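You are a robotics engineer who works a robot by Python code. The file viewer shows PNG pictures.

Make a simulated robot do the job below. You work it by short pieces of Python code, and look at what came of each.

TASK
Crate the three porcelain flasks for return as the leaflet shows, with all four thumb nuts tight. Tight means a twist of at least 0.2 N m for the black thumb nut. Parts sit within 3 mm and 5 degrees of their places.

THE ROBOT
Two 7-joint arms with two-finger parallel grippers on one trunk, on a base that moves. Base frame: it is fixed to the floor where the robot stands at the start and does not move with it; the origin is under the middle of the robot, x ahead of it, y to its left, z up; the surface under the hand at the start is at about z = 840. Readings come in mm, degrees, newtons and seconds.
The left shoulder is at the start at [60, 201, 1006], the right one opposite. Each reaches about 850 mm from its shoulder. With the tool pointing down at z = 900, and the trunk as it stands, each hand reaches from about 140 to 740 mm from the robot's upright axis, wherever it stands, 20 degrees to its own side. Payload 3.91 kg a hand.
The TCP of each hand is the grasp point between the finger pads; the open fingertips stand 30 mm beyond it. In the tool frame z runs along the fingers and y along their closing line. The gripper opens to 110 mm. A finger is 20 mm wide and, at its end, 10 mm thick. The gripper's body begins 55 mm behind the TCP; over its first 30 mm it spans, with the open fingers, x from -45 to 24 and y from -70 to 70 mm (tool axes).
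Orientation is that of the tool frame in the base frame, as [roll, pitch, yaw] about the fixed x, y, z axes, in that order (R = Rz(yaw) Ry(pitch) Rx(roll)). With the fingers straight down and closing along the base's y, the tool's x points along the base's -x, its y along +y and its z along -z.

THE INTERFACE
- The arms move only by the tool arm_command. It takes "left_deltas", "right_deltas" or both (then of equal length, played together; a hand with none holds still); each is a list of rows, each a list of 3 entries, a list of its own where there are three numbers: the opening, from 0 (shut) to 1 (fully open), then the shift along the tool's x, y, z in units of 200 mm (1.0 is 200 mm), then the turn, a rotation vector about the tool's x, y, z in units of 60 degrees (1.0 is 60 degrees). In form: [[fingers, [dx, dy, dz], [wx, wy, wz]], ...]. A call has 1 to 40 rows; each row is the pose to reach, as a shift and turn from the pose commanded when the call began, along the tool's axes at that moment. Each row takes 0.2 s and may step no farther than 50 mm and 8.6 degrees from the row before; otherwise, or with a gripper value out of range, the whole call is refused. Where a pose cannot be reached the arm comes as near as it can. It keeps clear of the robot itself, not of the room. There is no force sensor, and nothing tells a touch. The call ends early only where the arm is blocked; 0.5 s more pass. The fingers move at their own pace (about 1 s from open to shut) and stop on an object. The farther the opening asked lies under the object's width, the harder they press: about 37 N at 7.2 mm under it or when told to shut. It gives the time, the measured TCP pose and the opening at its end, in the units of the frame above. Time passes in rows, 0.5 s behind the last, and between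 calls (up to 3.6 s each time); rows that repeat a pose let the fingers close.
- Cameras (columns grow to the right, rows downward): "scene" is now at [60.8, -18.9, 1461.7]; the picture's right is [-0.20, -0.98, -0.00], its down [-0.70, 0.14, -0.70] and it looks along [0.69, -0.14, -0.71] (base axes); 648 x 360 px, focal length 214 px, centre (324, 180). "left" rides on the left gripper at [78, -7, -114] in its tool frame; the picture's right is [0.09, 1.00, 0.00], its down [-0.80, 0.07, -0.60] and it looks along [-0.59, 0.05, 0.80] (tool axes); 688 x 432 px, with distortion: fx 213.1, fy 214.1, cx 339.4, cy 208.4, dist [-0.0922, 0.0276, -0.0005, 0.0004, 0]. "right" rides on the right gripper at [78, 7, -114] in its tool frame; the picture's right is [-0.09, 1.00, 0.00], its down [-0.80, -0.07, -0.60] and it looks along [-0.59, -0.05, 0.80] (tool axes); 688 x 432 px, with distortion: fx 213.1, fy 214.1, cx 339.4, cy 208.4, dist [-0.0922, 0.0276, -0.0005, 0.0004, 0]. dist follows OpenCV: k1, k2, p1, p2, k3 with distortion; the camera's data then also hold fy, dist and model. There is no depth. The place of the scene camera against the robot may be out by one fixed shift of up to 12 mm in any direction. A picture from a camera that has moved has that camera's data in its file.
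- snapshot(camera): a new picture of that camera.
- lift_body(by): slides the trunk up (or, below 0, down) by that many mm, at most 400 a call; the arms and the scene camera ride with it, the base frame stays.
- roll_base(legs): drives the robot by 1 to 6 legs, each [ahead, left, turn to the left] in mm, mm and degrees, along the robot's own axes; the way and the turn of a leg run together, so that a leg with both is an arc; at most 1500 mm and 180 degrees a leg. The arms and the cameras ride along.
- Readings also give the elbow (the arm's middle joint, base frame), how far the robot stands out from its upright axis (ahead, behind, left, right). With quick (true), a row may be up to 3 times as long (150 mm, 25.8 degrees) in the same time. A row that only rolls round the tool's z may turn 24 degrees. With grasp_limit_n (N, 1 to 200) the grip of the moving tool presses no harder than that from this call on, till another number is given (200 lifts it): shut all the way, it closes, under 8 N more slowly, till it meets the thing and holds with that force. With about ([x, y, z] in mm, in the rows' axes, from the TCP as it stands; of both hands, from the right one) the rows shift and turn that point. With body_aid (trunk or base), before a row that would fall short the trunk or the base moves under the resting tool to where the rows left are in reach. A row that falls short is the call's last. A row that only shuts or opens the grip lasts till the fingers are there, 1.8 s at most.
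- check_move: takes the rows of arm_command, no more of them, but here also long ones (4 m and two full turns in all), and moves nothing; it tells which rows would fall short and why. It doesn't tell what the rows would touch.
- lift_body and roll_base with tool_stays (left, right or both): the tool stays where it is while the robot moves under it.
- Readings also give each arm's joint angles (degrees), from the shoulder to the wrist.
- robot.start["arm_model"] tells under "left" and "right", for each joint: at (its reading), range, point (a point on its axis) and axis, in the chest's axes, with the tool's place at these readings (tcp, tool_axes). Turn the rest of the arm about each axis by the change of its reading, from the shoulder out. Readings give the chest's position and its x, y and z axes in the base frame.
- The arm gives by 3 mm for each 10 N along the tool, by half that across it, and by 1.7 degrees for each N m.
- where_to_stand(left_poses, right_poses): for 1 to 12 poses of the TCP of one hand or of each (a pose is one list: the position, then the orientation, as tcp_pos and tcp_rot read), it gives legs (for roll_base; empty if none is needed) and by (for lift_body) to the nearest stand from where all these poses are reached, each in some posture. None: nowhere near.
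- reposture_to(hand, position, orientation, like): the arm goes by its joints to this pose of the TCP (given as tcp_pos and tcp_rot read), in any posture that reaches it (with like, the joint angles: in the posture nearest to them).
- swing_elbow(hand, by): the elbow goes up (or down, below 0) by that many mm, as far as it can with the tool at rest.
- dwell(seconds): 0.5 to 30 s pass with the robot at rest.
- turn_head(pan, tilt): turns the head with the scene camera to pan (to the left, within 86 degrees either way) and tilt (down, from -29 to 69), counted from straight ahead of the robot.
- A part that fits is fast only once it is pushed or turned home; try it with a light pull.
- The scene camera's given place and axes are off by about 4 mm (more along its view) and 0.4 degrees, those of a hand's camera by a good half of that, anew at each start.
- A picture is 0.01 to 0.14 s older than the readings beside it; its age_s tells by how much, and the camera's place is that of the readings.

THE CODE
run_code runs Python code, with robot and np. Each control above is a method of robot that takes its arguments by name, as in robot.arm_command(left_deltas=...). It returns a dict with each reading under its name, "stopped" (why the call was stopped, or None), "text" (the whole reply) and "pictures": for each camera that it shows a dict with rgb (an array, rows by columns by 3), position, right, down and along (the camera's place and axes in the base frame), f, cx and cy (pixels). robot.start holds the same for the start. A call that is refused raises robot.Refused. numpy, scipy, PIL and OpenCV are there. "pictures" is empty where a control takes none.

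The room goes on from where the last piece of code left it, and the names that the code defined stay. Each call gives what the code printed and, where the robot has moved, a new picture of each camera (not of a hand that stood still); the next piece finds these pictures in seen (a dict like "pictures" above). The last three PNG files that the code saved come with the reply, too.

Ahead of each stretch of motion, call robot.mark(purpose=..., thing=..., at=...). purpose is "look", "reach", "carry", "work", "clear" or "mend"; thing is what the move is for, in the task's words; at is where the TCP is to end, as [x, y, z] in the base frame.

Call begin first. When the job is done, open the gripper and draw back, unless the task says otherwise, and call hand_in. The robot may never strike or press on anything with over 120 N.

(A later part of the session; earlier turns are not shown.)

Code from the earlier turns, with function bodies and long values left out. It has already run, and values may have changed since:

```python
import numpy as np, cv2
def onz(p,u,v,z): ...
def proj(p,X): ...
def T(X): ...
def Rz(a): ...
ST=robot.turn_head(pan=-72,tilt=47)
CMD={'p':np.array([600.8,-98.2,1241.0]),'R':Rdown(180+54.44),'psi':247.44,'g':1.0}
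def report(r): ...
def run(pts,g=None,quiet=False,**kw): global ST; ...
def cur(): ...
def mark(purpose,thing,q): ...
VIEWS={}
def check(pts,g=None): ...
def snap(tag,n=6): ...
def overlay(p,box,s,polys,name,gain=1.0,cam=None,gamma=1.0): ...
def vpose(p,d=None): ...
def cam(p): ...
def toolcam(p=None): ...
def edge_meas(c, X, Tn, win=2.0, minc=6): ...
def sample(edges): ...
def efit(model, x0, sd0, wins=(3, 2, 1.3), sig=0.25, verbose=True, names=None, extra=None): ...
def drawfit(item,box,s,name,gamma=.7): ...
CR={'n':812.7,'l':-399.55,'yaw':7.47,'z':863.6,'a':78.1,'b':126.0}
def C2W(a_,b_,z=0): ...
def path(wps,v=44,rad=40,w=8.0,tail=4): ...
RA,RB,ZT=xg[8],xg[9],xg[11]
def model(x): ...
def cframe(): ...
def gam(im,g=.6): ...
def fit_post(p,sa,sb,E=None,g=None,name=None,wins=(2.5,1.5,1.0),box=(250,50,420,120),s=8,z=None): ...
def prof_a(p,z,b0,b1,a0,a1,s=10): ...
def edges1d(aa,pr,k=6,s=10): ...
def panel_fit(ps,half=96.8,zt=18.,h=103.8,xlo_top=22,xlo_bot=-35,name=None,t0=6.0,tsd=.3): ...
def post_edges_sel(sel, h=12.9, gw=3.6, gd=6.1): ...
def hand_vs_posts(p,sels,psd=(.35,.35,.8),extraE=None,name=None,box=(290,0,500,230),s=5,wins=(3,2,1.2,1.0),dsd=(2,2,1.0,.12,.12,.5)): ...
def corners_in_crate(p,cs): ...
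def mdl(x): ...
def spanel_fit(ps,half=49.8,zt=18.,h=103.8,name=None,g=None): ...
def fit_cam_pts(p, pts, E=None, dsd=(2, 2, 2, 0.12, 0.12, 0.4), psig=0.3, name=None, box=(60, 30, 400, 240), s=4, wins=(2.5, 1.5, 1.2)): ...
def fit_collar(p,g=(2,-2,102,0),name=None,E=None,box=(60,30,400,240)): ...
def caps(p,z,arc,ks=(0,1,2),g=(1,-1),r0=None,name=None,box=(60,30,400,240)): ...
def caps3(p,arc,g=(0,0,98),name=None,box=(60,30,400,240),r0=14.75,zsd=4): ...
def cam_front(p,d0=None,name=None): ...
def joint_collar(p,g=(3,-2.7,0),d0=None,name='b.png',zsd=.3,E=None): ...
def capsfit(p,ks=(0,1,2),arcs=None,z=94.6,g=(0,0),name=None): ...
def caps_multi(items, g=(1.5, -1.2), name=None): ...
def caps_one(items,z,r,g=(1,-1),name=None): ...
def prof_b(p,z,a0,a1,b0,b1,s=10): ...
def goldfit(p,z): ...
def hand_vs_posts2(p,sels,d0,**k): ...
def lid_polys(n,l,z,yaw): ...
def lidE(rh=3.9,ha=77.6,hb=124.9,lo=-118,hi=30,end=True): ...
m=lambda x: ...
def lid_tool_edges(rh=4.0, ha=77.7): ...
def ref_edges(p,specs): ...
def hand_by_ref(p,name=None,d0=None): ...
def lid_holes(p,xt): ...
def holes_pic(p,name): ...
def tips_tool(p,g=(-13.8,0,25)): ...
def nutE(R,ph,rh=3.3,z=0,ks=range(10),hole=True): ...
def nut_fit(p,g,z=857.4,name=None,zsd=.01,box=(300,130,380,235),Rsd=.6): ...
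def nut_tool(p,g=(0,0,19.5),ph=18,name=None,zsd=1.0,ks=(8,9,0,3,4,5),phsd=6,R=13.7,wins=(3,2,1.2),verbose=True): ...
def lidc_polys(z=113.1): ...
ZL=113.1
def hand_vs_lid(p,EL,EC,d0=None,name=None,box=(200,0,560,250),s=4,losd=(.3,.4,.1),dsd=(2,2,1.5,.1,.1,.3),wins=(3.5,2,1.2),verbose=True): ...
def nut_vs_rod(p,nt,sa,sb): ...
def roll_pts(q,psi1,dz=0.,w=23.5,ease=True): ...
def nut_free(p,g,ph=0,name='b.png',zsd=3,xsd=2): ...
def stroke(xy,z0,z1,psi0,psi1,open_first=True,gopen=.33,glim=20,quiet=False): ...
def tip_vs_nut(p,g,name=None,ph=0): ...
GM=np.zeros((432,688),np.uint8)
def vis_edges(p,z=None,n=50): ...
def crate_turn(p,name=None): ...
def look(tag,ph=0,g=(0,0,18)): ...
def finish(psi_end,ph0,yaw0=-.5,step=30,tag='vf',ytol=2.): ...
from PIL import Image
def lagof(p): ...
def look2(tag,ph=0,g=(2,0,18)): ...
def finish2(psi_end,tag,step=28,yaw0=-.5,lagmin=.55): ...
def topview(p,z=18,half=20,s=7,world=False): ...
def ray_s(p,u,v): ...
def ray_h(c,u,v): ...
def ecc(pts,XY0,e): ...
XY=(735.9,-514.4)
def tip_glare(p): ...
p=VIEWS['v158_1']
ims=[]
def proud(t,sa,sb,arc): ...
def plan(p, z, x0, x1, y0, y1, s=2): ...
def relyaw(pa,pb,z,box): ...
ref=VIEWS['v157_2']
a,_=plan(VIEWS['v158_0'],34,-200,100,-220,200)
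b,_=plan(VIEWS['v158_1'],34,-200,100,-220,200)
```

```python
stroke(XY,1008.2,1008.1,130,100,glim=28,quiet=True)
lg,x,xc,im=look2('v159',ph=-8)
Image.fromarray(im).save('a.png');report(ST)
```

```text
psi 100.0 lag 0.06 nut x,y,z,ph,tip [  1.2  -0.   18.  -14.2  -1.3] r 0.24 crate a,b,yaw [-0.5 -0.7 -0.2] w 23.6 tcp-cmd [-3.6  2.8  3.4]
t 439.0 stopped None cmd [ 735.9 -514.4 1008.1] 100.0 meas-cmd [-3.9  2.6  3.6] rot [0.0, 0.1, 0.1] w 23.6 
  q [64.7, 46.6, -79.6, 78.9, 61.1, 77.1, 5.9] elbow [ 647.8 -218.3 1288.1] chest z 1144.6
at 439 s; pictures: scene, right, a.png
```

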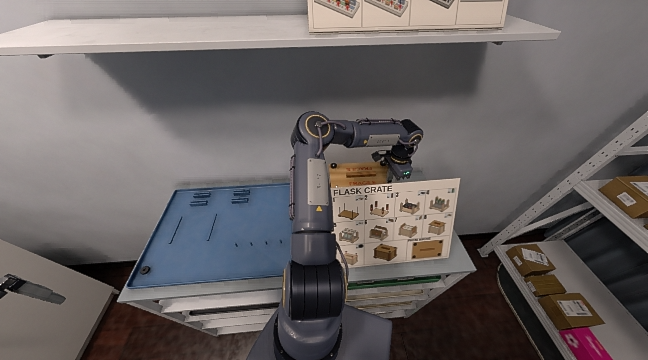

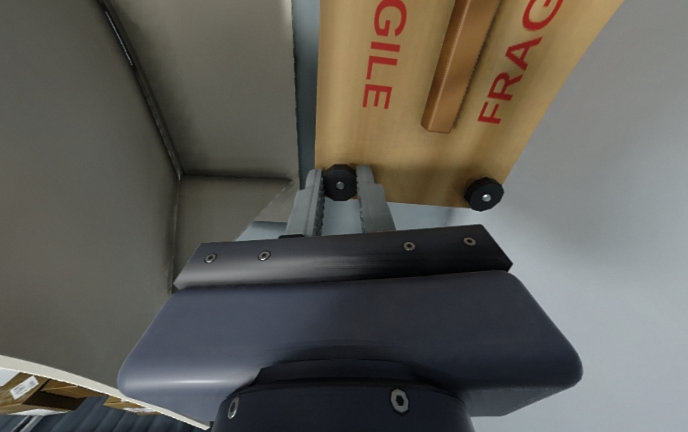

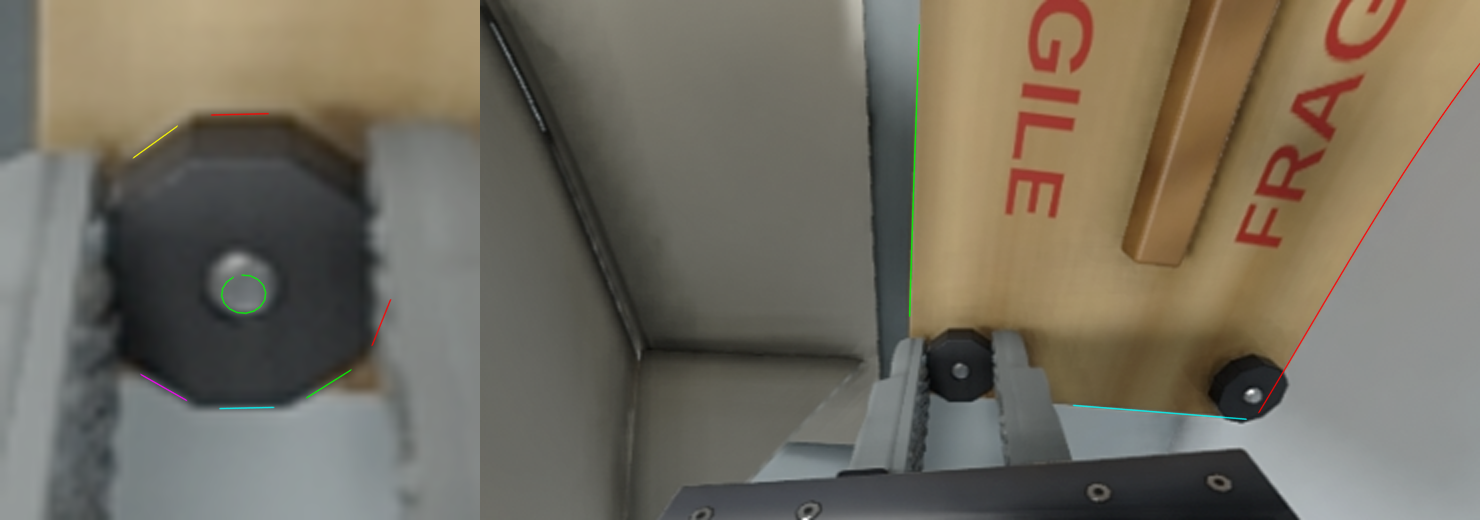

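```python
run(roll_pts(cur(),-50,dz=-.7),g=0.,quiet=True)
lg,x,xc,im=look2('v160_0',ph=-8);print(tip_glare(VIEWS['v160_0']))
stroke(XY,1008.2,1007.4,130,-50,glim=28,quiet=True)
lg,x,xc,im=look2('v160_1',ph=-8);print(tip_glare(VIEWS['v160_1']))
for t in ['v160_0','v160_1']: print(t,'crate',relyaw(ref,VIEWS[t],34,(-200,30,-200,-30)),'table',relyaw(ref,VIEWS[t],170,(-120,120,60,330)))
Image.fromarray(np.hstack([topview(VIEWS[t]) for t in ['v158_1','v160_0','v160_1']])).save('a.png')
```

```text
psi -50.0 lag -0.1 nut x,y,z,ph,tip [  1.   -0.2  18.  -14.   -1.6] r 0.4 crate a,b,yaw [-0.3 -2.8 -0.2] w 23.6 tcp-cmd [-3.3  2.4  4.7]
[  0.6  -0.3 -17.3   0.3  -0.   -0.1  -1. ]
psi -50.0 lag -0.0 nut x,y,z,ph,tip [  1.   -0.1  18.  -15.2  -1.8] r 0.34 crate a,b,yaw [-0.4 -3.  -0.3] w 23.6 tcp-cmd [-3.3  2.4  4.5]
[ 0.7 -0.1 -8.4  0.3 -0.1 -0.1 -1.4]
v160_0 crate (-0.01, 0.995) table (-0.07, 0.983)
v160_1 crate (0.19, 0.992) table (0.13, 0.986)
at 447 s; pictures: scene, right, a.png
```

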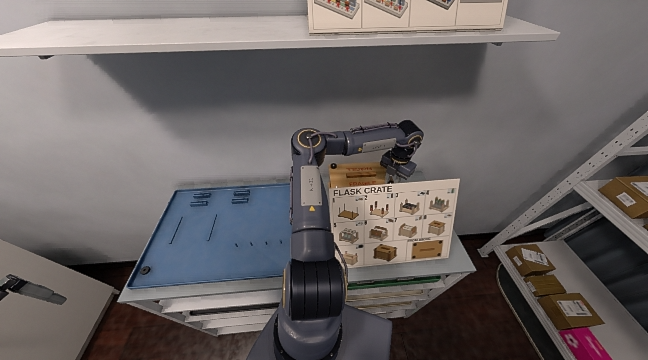

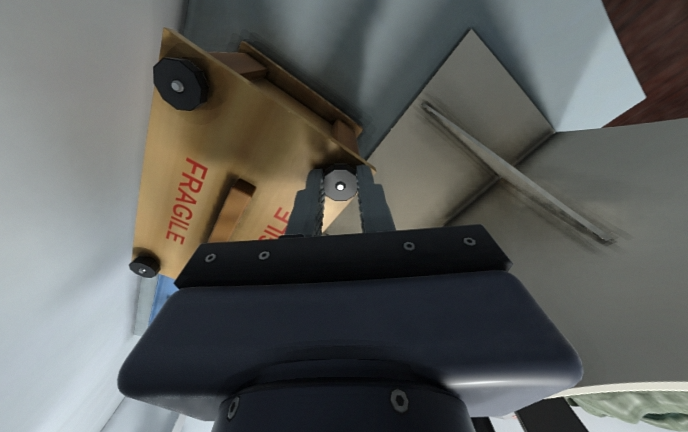

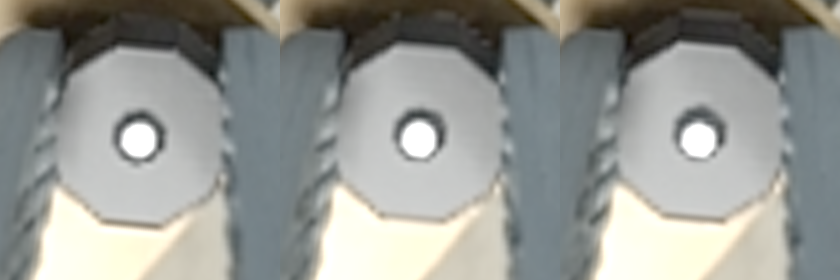

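```python
stroke(XY,1008.0,1007.9,130,98,glim=28,quiet=True)
def finish3(psi_end,tag,ph,step=28,yaw0=-.3,lagmin=.55):
    k=0;tags=[]
    while True:
        lg,x,xc,im=look2(tag+str(k),ph=ph+4);tags.append(tag+str(k));k+=1
        d=(x[3]-ph+18)%36-18
        if lg>lagmin or abs(d)>6 or abs(xc[2]-yaw0)>2: print('resistance');break
        ph=x[3]
        if CMD['psi']<=psi_end+1: break
        q=cur();nxt=q[3]-step if q[3]-step>psi_end+8 else psi_end
        run(roll_pts(q,nxt,w=20,ease=False),g=0.,quiet=True)
    Image.fromarray(np.hstack([topview(VIEWS[t]) for t in tags])).save('a.png')
finish3(-50,'v161_',-14)
```

```text
psi 98.0 lag 0.67 nut x,y,z,ph,tip [  2.    0.   18.  -13.6  -2.6] r 0.19 crate a,b,yaw [-0.4 -0.4 -0.3] w 23.6 tcp-cmd [-3.7  2.7  4.8]
resistance
at 452 s; pictures: scene, right, a.png
```

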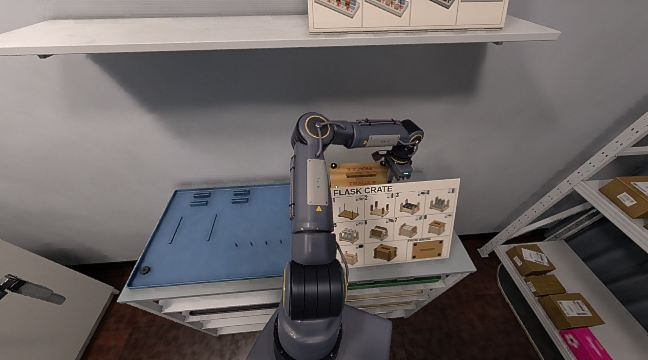

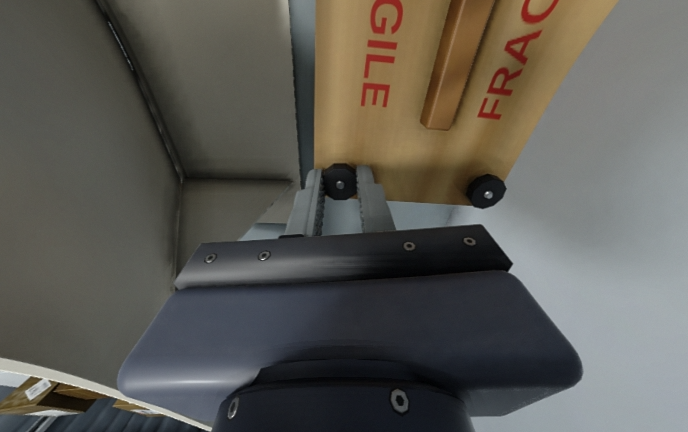

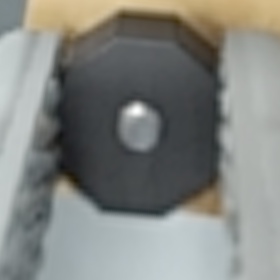

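```python
run(roll_pts(cur(),87,w=20,ease=False),g=0.,quiet=True)
lg,x,xc,im=look2('v162',ph=-12)
Image.fromarray(np.hstack([topview(VIEWS[t]) for t in ['v161_0','v162']])).save('a.png');report(ST)
```

```text
psi 87.0 lag 1.29 nut x,y,z,ph,tip [  1.9  -0.1  18.  -15.2   1.8] r 0.26 crate a,b,yaw [ 1.3 -0.9 -0.9] w 23.7 tcp-cmd [-3.2  2.9  4.8]
t 452.1 stopped None cmd [ 735.9 -514.4 1007.9] 87.0 meas-cmd [-3.9  3.   5.4] rot [0.1, 0.0, 1.4] w 23.7 
  q [64.8, 47.7, -81.0, 78.9, 62.8, 78.3, 17.0] elbow [ 649.3 -217.9 1283.5] chest z 1145.2
at 452 s; pictures: scene, right, a.png
```

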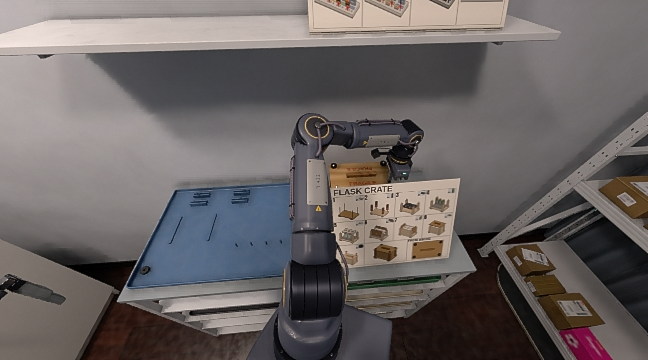

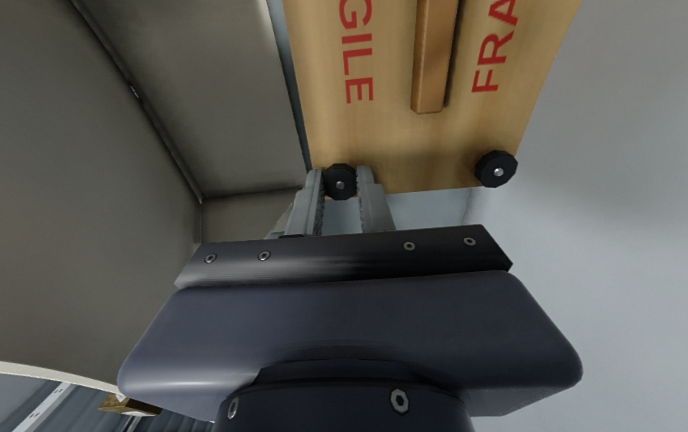

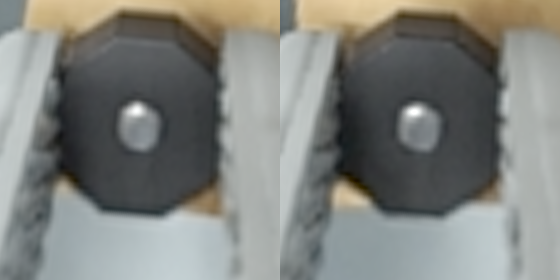

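```python
def nut_angle(p,sa,sb,ztop=ZT-2.6,show=True):
    c=cam(p);best=None;cen=C2W(sa*RA,sb*RB,ztop)
    cd=T(c['position']-cen);az=np.degrees(np.arctan2(cd[1],cd[0]))
    for th in np.arange(0,36,6.):
      for off in[(0,0),(1,1),(-1,-1),(1,-1),(-1,1)]:
        def m(x,th=th):
            E=[]
            for k in range(10):
                d=(th+36*k+18-az+180)%360-180
                V=lambda j,z:np.array([13.65*np.cos(np.radians(x[2]+36*j-13)),13.65*np.sin(np.radians(x[2]+36*j-13)),z])
                z=0 if abs(d)>115 else(-7.8 if abs(d)<60 else None)
                if z is not None: E.append(('s',V(k,z)*.85+V(k+1,z)*.15,V(k,z)*.15+V(k+1,z)*.85,7))
            X,Tn,ID=sample(E);return [(c,X+cen+[x[0],x[1],0],Tn,ID)]
        x=efit(m,[*off,th],[2,2,8],wins=(2.5,1.3,1),verbose=False)
        X,Tn,ID=m(x)[0][1:];mm,nn,ok=edge_meas(c,X,Tn,1.);r=np.where(ok,np.minimum(np.abs(((proj(c,X)-mm)*nn).sum(1)),.6),.6).mean()
        if best is None or r<best[0]: best=(r,x,m(x)[0])
    r,x,it=best;u,v=proj(c,cen[None])[0].astype(int)
    print(p['tag'],(sa,sb),'theta',round(x[2]%36,1),'r',round(r,2),'psi',round(np.degrees(np.arctan2(*T(p['cR'][:,0])[[1,0]]))),'lag',round(lagof(p),2))
    return cv2.resize(np.array(drawfit(it,(u-28,v-32,u+28,v+24),5,None,gamma=.6)),(200,200))
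a=[nut_angle(VIEWS[t],1,-1) for t in['v149_0','v149_1','v149_2','v150','v156','v159','v161_0']]
b=[nut_angle(VIEWS[t],1,1) for t in['v137_0','v137_1','v137_2','v137_3','v140','v156']]
b+=[np.zeros_like(b[0])]
Image.fromarray(np.vstack([np.hstack(a),np.hstack(b)])).save('a.png')
```

```text
v149_0 (1, -1) theta 6.7 r 0.35 psi 148 lag 0.08
v149_1 (1, -1) theta 9.2 r 0.4 psi 120 lag 0.53
v149_2 (1, -1) theta 6.6 r 0.42 psi 92 lag 0.29
v150 (1, -1) theta 20.1 r 0.4 psi 74 lag 0.81
v156 (1, -1) theta 26.6 r 0.44 psi -50 lag -0.15
v159 (1, -1) theta 26.9 r 0.33 psi 100 lag 0.06
v161_0 (1, -1) theta 29.2 r 0.41 psi 98 lag 0.67
v137_0 (1, 1) theta 30.0 r 0.42 psi -155 lag 0.07
v137_1 (1, 1) theta 21.3 r 0.4 psi 160 lag 0.11
v137_2 (1, 1) theta 15.2 r 0.39 psi 115 lag 0.58
v137_3 (1, 1) theta 15.9 r 0.4 psi 62 lag 0.38
v140 (1, 1) theta 26.9 r 0.35 psi 96 lag 0.73
v156 (1, 1) theta 30.6 r 0.27 psi -50 lag -0.15
at 452 s; pictures: a.png
```

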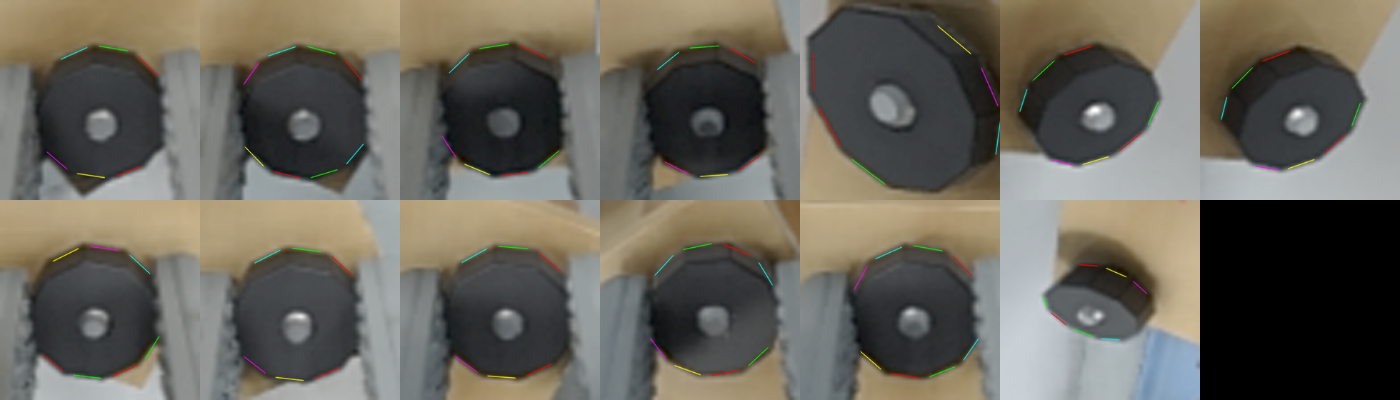

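```python
q=cur()
XB=np.array([852.6,-515.3])
tgt=np.r_[XB,1008.0,121]
mark('clear','thumb nut',np.r_[q[:2],1030])
run([q,np.r_[q[:2],1026,q[3]]],g=[.38,.38],grasp_limit_n=28,quiet=True)
mark('reach','thumb nut',tgt)
pts=path([(q[0],q[1],1042,q[3]+2),(XB[0],XB[1],1042,119),tgt],rad=[8,15],w=8.3,v=36,tail=3)
print(np.round(pts,1))
run(pts,g=.38)
lg,x,xc,im=look2('v163',ph=-10)
Image.fromarray(im).save('a.png')
```

```text
[[ 738.5 -514.4 1040.5   89.5]
 [ 765.6 -514.6 1042.    96.6]
 [ 793.5 -514.8 1042.   103.8]
 [ 821.4 -515.1 1042.   111. ]
 [ 848.5 -515.3 1038.5  118.2]
 [ 852.6 -515.3 1020.5  120.3]
 [ 852.6 -515.3 1010.9  120.8]
 [ 852.6 -515.3 1008.   121. ]]
t 455.1 stopped None cmd [ 852.6 -515.3 1008. ] 121.0 meas-cmd [-3.4  1.4  5. ] rot [0.2, 0.3, 0.2] w 41.7 
  q [76.0, 53.6, -71.7, 46.2, 61.7, 85.6, 6.0] elbow [ 659.2 -266.4 1241.6] chest z 1143.7
psi 121.0 lag 0.21 nut x,y,z,ph,tip [  4.3   0.5  18.  -13.4  -2.2] r 0.29 crate a,b,yaw [ 0.7 -0.9 -0.1] w 41.7 tcp-cmd [-3.   1.2  5.4]
at 455 s; pictures: scene, right, a.png
```

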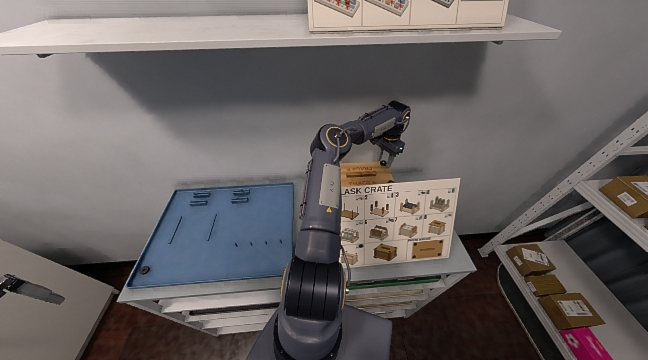

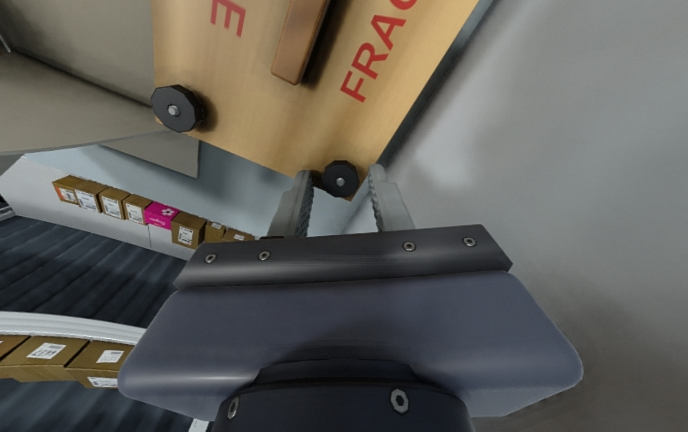

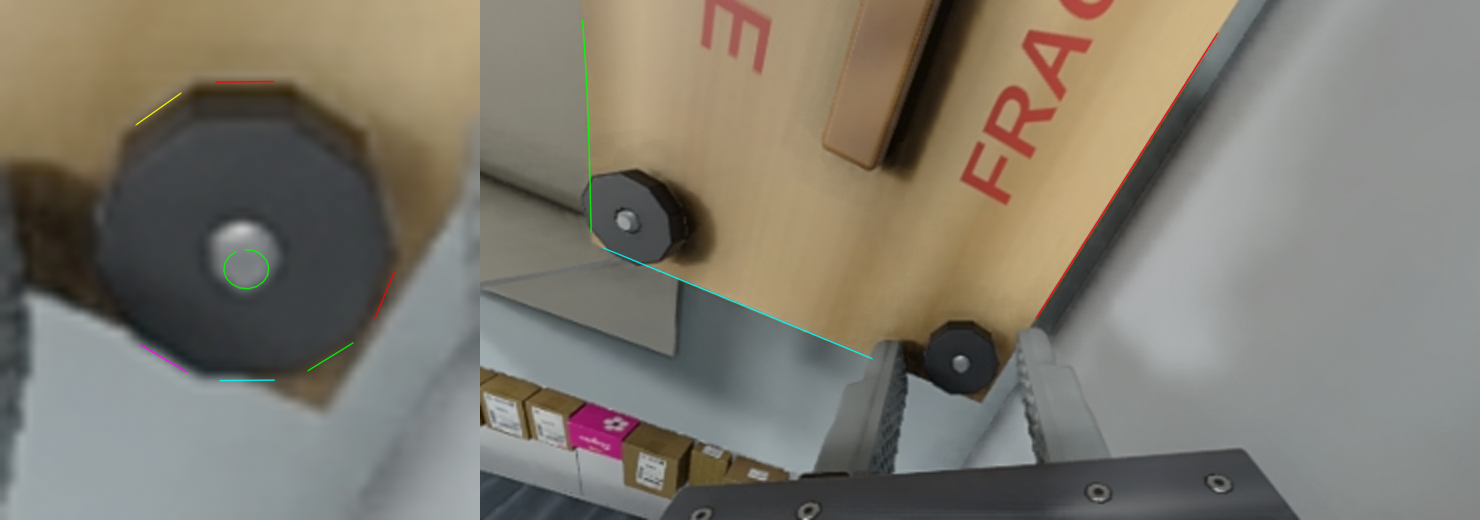

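```python
g3=np.array([852.0,-514.2,1007.0,121])
mark('work','thumb nut',g3)
run([g3,g3,np.r_[g3[:3],113]],g=[.38,0.,0.],grasp_limit_n=28,quiet=True)
lg,x,xc,im=look2('v164',ph=-10)
Image.fromarray(np.hstack([topview(VIEWS[t]) for t in ['v163','v164']])).save('a.png');report(ST)
```

```text
psi 113.0 lag 0.93 nut x,y,z,ph,tip [  1.6  -0.2  18.  -16.1   1.9] r 0.23 crate a,b,yaw [ 1.6 -0.8 -1.1] w 23.7 tcp-cmd [-3.6  1.1  4.1]
t 456.9 stopped None cmd [ 852.  -514.2 1007. ] 113.0 meas-cmd [-4.5  1.3  4.4] rot [0.4, 0.3, 1.0] w 23.7 
  q [75.6, 53.6, -71.9, 46.7, 61.7, 85.4, 13.3] elbow [ 654.4 -265.2 1241.8] chest z 1143.7
at 457 s; pictures: scene, right, a.png
```

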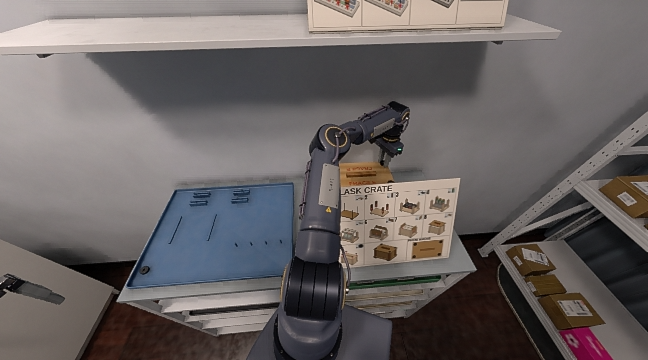

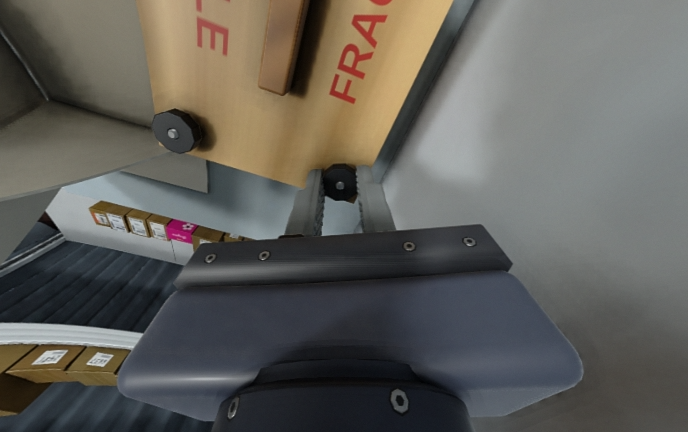

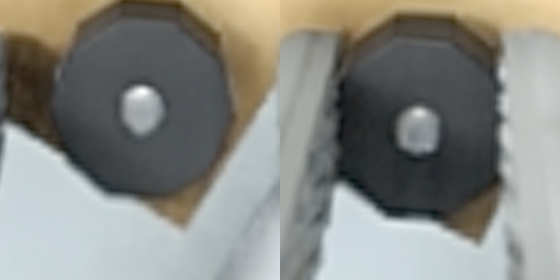

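```python
q=cur()
N1=np.array([521,369.])
hov=np.array([N1[0]+4.5,N1[1]-3.0,905,125])
wps=[(q[0],q[1],1052,q[3]),(825,-200,1050,116),(hov[0]+6,hov[1]-8,965,124),hov]
pts=path(wps,rad=[18,100,50],w=8.3)
print(np.round(pts,1));print(check(pts,.38))
print('left tcp',T(np.array(ST['left_tcp_pos'])),'elbow',T(np.array(ST['left_elbow'])),ST['left_tcp_rot'])
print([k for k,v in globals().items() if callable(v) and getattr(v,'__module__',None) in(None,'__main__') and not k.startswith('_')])
print(robot.start['arm_model']['right'])
```

```text
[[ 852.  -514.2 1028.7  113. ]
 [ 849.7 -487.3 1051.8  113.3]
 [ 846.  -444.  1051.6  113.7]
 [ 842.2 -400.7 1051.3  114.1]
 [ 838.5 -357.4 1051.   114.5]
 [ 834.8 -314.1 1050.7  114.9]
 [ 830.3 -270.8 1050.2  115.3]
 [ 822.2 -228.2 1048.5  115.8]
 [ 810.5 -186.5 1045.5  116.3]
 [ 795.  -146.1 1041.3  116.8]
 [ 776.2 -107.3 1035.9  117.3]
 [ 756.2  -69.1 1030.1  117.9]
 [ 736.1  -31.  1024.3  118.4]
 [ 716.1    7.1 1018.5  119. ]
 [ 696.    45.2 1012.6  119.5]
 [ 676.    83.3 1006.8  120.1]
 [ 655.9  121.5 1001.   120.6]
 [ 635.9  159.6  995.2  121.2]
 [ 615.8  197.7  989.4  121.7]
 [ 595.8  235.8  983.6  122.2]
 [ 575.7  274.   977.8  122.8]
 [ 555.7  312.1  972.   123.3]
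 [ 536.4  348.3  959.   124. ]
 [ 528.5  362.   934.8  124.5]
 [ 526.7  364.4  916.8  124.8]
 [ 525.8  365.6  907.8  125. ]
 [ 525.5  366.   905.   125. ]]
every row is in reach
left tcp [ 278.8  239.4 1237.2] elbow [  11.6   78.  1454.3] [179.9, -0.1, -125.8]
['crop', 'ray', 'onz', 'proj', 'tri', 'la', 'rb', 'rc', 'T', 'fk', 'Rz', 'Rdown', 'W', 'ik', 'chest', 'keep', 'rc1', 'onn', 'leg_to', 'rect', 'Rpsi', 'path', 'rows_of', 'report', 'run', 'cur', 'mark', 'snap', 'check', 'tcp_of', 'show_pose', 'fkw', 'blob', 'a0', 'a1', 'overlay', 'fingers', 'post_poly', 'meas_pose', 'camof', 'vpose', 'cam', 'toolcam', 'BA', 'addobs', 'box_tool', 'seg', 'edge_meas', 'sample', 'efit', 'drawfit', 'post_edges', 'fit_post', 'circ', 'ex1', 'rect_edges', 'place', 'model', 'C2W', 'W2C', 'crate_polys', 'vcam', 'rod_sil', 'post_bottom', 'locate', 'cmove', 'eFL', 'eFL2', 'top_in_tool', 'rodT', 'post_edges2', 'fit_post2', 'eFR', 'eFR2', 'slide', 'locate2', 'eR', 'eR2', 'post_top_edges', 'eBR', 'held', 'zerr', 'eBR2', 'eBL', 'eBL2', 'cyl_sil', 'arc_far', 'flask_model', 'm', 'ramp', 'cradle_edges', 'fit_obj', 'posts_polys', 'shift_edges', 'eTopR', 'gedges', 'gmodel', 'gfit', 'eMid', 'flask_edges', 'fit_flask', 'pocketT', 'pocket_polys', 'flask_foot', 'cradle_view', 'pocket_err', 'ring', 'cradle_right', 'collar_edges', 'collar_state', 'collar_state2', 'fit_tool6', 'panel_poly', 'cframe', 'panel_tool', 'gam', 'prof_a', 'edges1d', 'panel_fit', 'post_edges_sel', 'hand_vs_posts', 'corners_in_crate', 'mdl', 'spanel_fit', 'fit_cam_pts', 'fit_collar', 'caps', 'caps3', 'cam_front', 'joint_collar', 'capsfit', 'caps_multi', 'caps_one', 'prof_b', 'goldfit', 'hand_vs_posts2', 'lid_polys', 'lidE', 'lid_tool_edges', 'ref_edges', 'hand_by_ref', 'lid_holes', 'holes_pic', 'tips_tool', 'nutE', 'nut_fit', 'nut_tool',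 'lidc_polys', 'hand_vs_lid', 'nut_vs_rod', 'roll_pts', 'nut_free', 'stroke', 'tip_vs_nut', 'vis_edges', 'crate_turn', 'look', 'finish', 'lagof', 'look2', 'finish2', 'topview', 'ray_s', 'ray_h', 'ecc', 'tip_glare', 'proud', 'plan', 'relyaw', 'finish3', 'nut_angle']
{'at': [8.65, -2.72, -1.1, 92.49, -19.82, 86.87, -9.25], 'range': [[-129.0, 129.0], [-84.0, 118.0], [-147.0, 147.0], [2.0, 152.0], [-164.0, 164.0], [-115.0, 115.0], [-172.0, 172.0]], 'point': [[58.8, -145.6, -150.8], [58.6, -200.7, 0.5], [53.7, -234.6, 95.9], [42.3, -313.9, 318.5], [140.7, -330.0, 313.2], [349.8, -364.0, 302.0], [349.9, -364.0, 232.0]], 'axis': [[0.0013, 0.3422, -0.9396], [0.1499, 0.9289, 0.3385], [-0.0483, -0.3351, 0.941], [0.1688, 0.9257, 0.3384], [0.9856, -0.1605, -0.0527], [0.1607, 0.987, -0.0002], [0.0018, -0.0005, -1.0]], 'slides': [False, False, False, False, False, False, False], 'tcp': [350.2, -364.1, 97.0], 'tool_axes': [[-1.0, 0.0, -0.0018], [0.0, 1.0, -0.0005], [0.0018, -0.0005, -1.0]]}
at 457 s; pictures: scene
```

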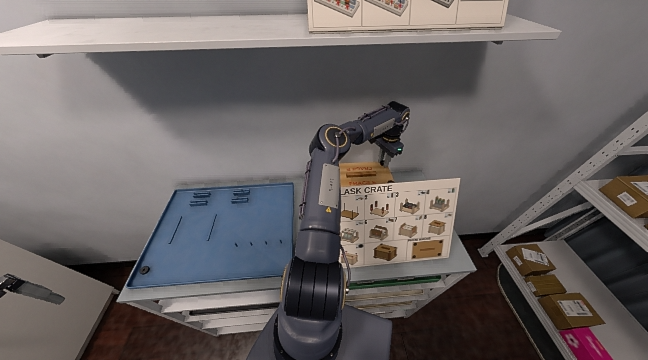

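```python
mark('clear','thumb nut',np.r_[q[:2],1030])
run([q,pts[0]],g=[.38,.38],grasp_limit_n=20,quiet=True)
mark('reach','thumb nut',hov)
pts=path(wps,rad=[10,100,50],w=8.3)
run(pts,g=.38)
p=snap('v165',8);x=nut_fit(p,N1,name='a.png')
print(T(vpose(p)[0]), T(vpose(p)[0])-cur()[:3]);print('left tcp',T(np.array(ST['left_tcp_pos'])))
```

```text
t 464.6 stopped None cmd [525.5 366.  905. ] 125.0 meas-cmd [-7.1 -0.7  2.8] rot [-0.1, 0.2, -0.1] w 41.8 
  q [-26.4, 88.7, -74.6, 47.9, 58.7, 73.0, 106.7] elbow [ 328.8  129.1 1203.5] chest z 1145.7
nut n,l,z,R,vertex angle,rh [523.94, 380.35, 857.4, 13.92, 3.21, 3.45] rms 0.35 grip at psi [219.2 255.2 291.2]
[518.6 365.4 907.3] [-6.9 -0.6  2.3]
left tcp [ 278.4  241.2 1237.5]
at 465 s; pictures: scene, right, a.png
```

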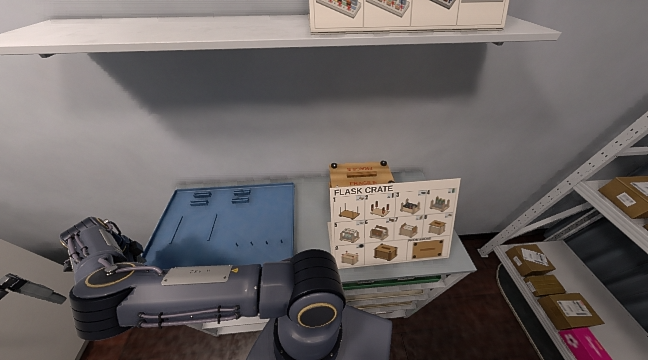

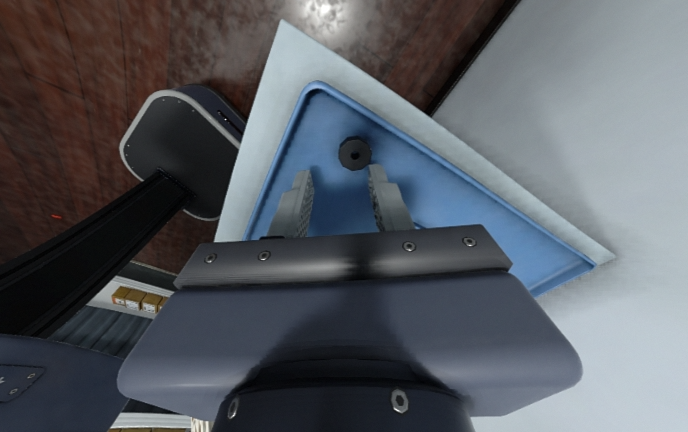

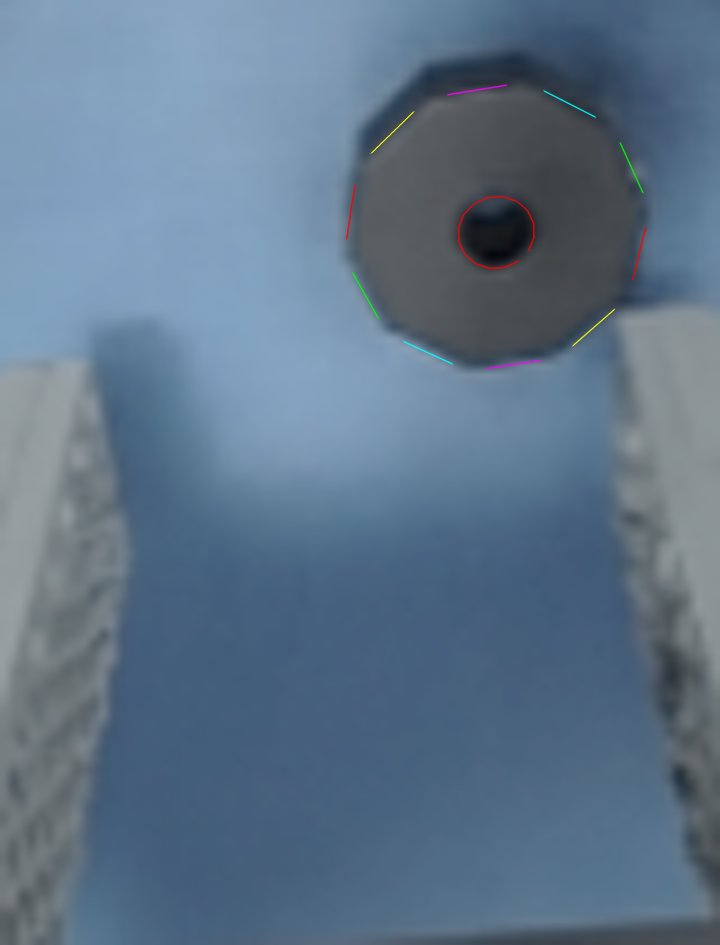

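```python
c=cam(p)
print([np.round(T(onz(c,*uv,z)),1).tolist() for uv,z in[((365,112),856),((400,133),856),((290,135),856)]])
g2=np.array([523.9+6.0,380.4+.6,873.8,111.2])
pts=path([(g2[0],g2[1],896,112),g2],v=20,rad=8,tail=2)
print(np.round(pts,1));t=check(pts,.38);print(t)
```

```text
[[513.0, 412.3, 856.0], [545.1, 413.2, 856.0], [471.8, 369.5, 856.0]]
[[526.6 369.7 902.8 121.8]
 [528.8 377.1 897.9 115.4]
 [529.9 381.  884.3 111.6]
 [529.9 381.  876.3 111.3]
 [529.9 381.  873.8 111.2]]
every row is in reach
at 465 s; pictures: scene
```

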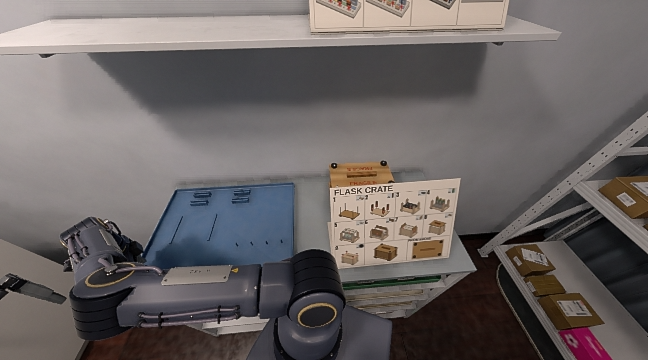

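```python
mark('reach','thumb nut',g2)
pts=path([(g2[0],g2[1],899,112),g2],v=18,rad=6,tail=2)
run(pts+[g2],g=[.38]*len(pts)+[0.],grasp_limit_n=20)
p=snap('v166',8);NT=nut_tool(p,(0,0,18.5),ph=0,ks=(8,9,0,1,4,5),name='a.png',zsd=.3)
print(T(vpose(p)[0]))
```

```text
t 467.3 stopped None cmd [529.9 381.  873.8] 111.2 meas-cmd [-7.   1.3  2.2] rot [-0.1, 0.4, 0.3] w 24.5 
  q [-20.7, 92.8, -74.6, 37.5, 58.9, 73.7, 124.7] elbow [ 354.7  131.5 1167.5] chest z 1145.7
fit {'x': ((-1.12), (0.24)), 'y': ((-0.33), (0.07)), 'z': ((18.07), (0.41)), 'ph': ((-0.91), (1.5))}
  res 0:-0.26(5) 1:0.16(5) 2:-0.04(5) 3:-0.26(5) 4:0.17(5) 5:0.13(5) 6:0.13(16)
[524.1 382.4 875.6]
at 467 s; pictures: scene, right, a.png
```

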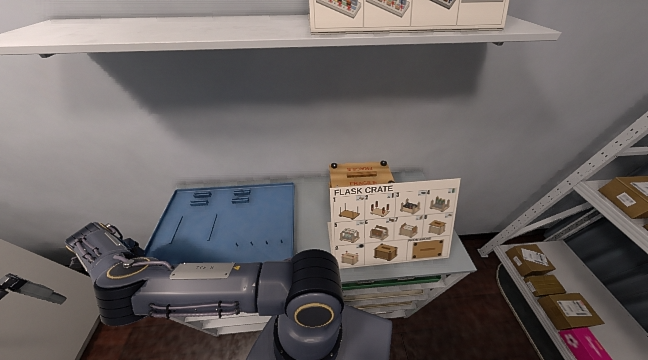

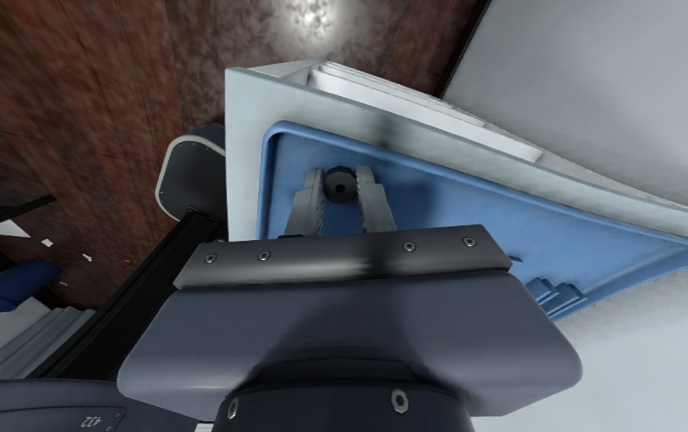

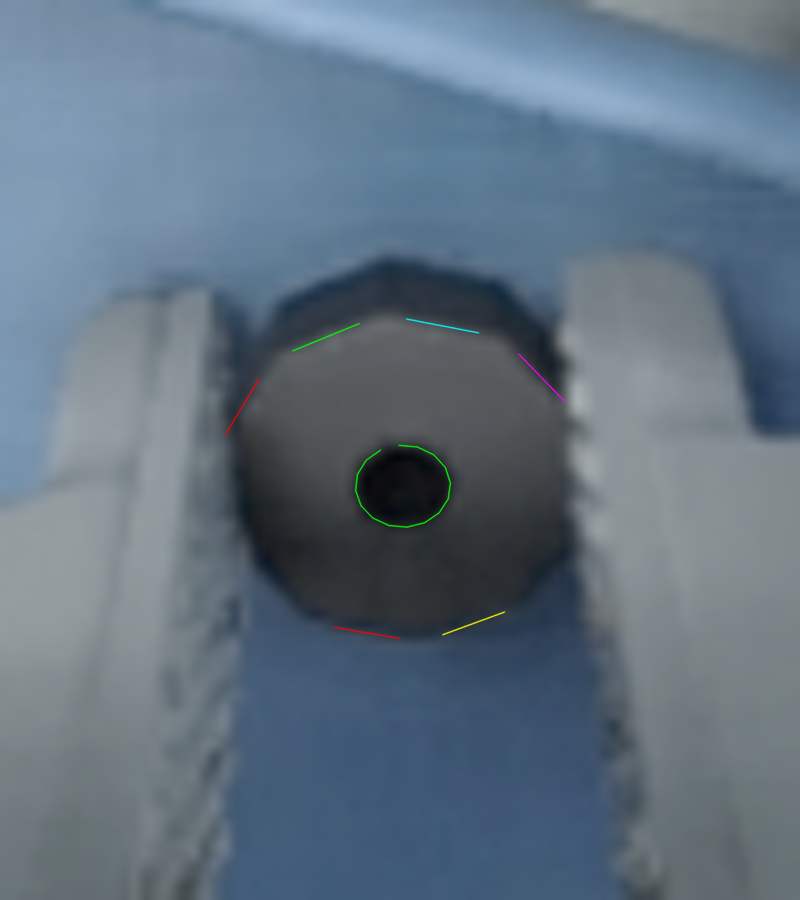

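```python
q=cur()
hov=np.array([736.6,-303.6,1029.5,138])
wps=[(q[0]+4,q[1]-3,925,q[3]+1),(745,-150,1048,132),(hov[0],hov[1],1050,137),hov]
pts=path(wps,rad=[25,70,16],w=8.3)
print(np.round(pts,1));t=check(pts,0.);print(t)
if t.startswith('every row'):
    mark('carry','thumb nut',hov)
    run(pts,g=0.)
    p=snap('v167',8);NT=nut_tool(p,(-1.2,-.2,18.2),ph=0,ks=(8,9,0,1,4,5),zsd=.15,name='b.png')
    overlay(cam(p),(150,0,560,260),3,lidc_polys(),'a.png',gamma=.8)
    print(T(vpose(p)[0]),ST["right joints allow a turn about the tool's z of"]);print('left tcp',T(np.array(ST['left_tcp_pos'])))
```

```text
[[ 531.5  379.8  894.7  111.6]
 [ 540.5  361.5  928.3  112.8]
 [ 555.7  323.5  937.7  114.2]
 [ 570.9  285.3  946.6  115.7]
 [ 586.2  247.2  955.5  117.1]
 [ 601.5  209.   964.4  118.5]
 [ 616.7  170.9  973.3  120. ]
 [ 632.   132.7  982.1  121.4]
 [ 647.2   94.6  991.   122.8]
 [ 662.5   56.4  999.9  124.3]
 [ 677.7   18.2 1008.8  125.7]
 [ 693.   -19.9 1017.7  127.1]
 [ 708.2  -58.1 1026.6  128.6]
 [ 723.3  -96.3 1035.4  130. ]
 [ 734.8 -136.1 1042.5  131.4]
 [ 740.8 -177.4 1047.   132.9]
 [ 741.2 -219.4 1048.9  134.3]
 [ 738.9 -261.4 1049.4  135.6]
 [ 737.3 -290.1 1049.8  136.6]
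 [ 736.6 -303.5 1041.1  137.4]
 [ 736.6 -303.6 1032.2  137.9]
 [ 736.6 -303.6 1029.5  138. ]]
every row is in reach
t 472.8 stopped None cmd [ 736.6 -303.6 1029.5] 138.0 meas-cmd [-0.9  4.2  3.2] rot [0.0, 0.2, -0.1] w 24.5 
  q [18.9, 29.8, -83.2, 100.9, 37.7, 58.1, -2.1] elbow [ 542.4 -115.  1402. ] chest z 1144.5
fit {'x': ((-1.35), (0.12)), 'y': ((-0.25), (0.08)), 'z': ((18.21), (0.15)), 'ph': ((-1.4), (1.62))}
  res 0:1.53(5) 1:-0.40(4) 2:-0.59(4) 3:-0.12(5) 4:0.25(5) 5:-0.04(5) 6:0.17(16)
[ 735.7 -299.6 1033.1] [190.0, -200.0]
left tcp [ 279.7  239.6 1238.2]
at 473 s; pictures: scene, right, b.png, a.png
```

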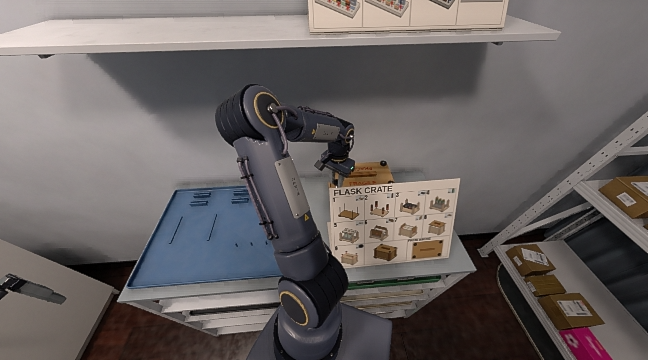

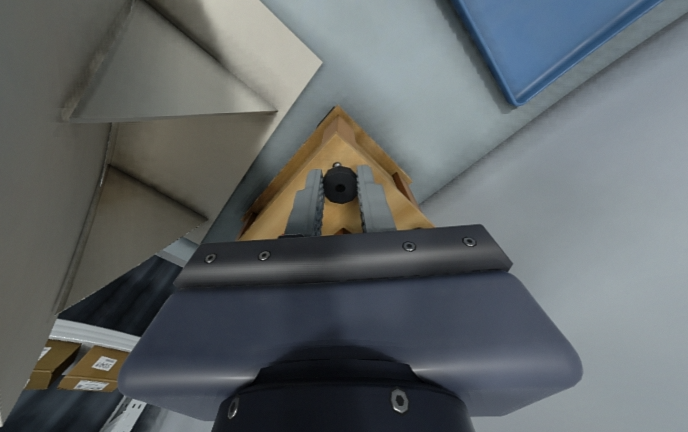

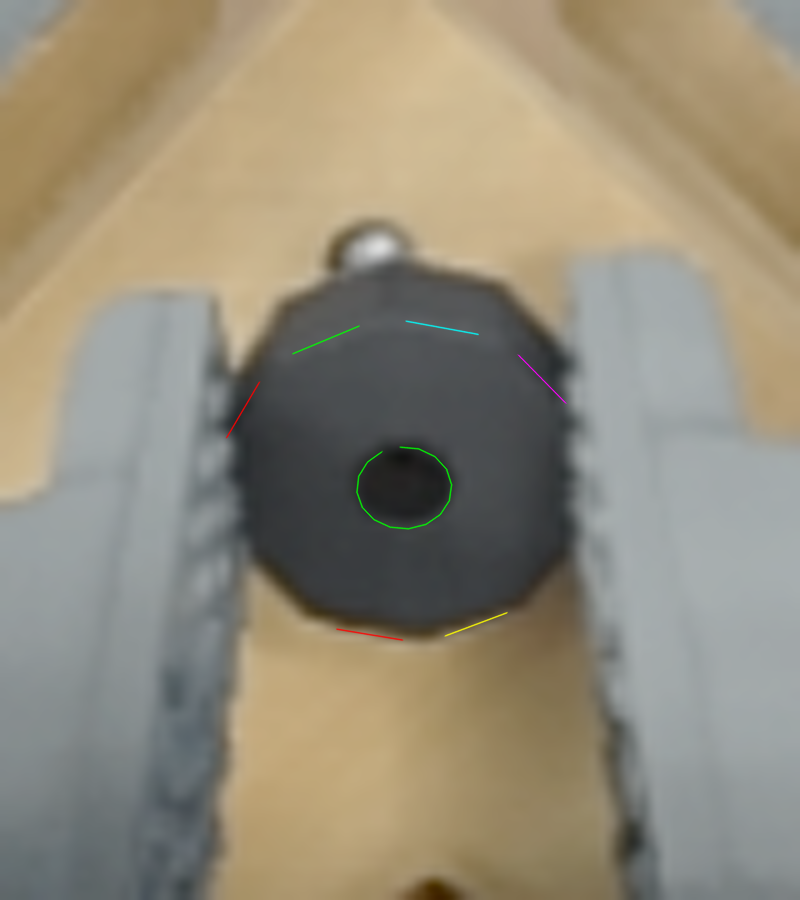

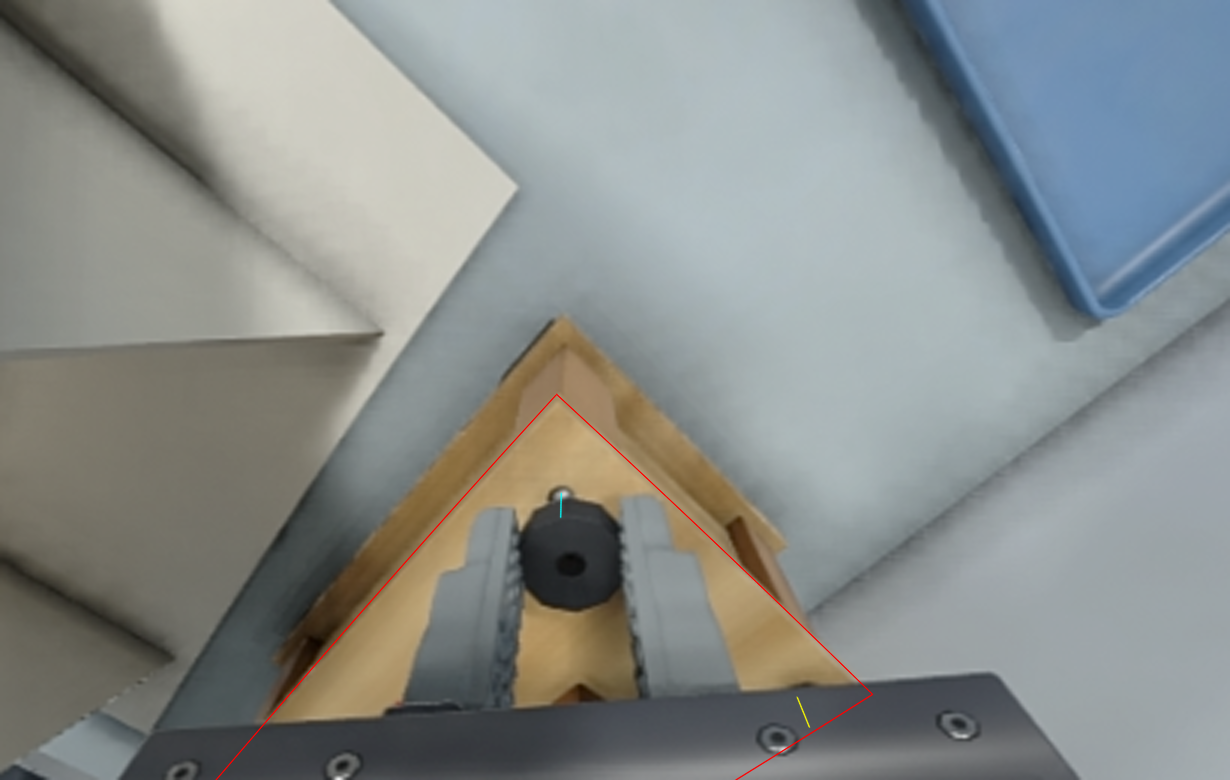

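```python
EL4=[('s',(-77.7,120,0),(-77.7,40,0),40),('s',(-72,125.,0),(-10,125.,0),30),('s',(-77.7,-10,-6),(-77.7,-60,-6),20),('s',(20,125.,-6),(62,125.,-6),20),('c',(-RA,RB,0),4,50,225,14)]
lo=hand_vs_lid(p,EL4,None,d0=np.zeros(6),name='a.png',box=(230,95,450,245),s=6,losd=(.05,.05,.05),dsd=(2,2,1,.07,.07,.5),wins=(2.5,1.5,1.))
NT=np.array([-1.3,-.27,18.2,-1])
X=nut_vs_rod(p,NT,-1,1)
```

```text
fit {'dx': ((-1.29), (0.17)), 'dy': ((0.99), (0.23)), 'dz': ((-1.01), (0.69)), 'rx': ((-0.01), (0.07)), 'ry': ((-0.01), (0.07)), 'rz': ((0.22), (0.06)), 'la': ((-0.45), (0.05)), 'lb': ((-0.15), (0.05)), 'lyaw': ((0.05), (0.05))}
  res 0:0.01(40) 1:-0.08(11) 2:-0.01(14) 3:0.01(19) 4:0.06(14)
nut bottom - rod tip (a,b,z) [1.88, 1.05, 6.56] tcp-cmd [-2.4  4.7  2.6]
at 473 s; pictures: a.png
```

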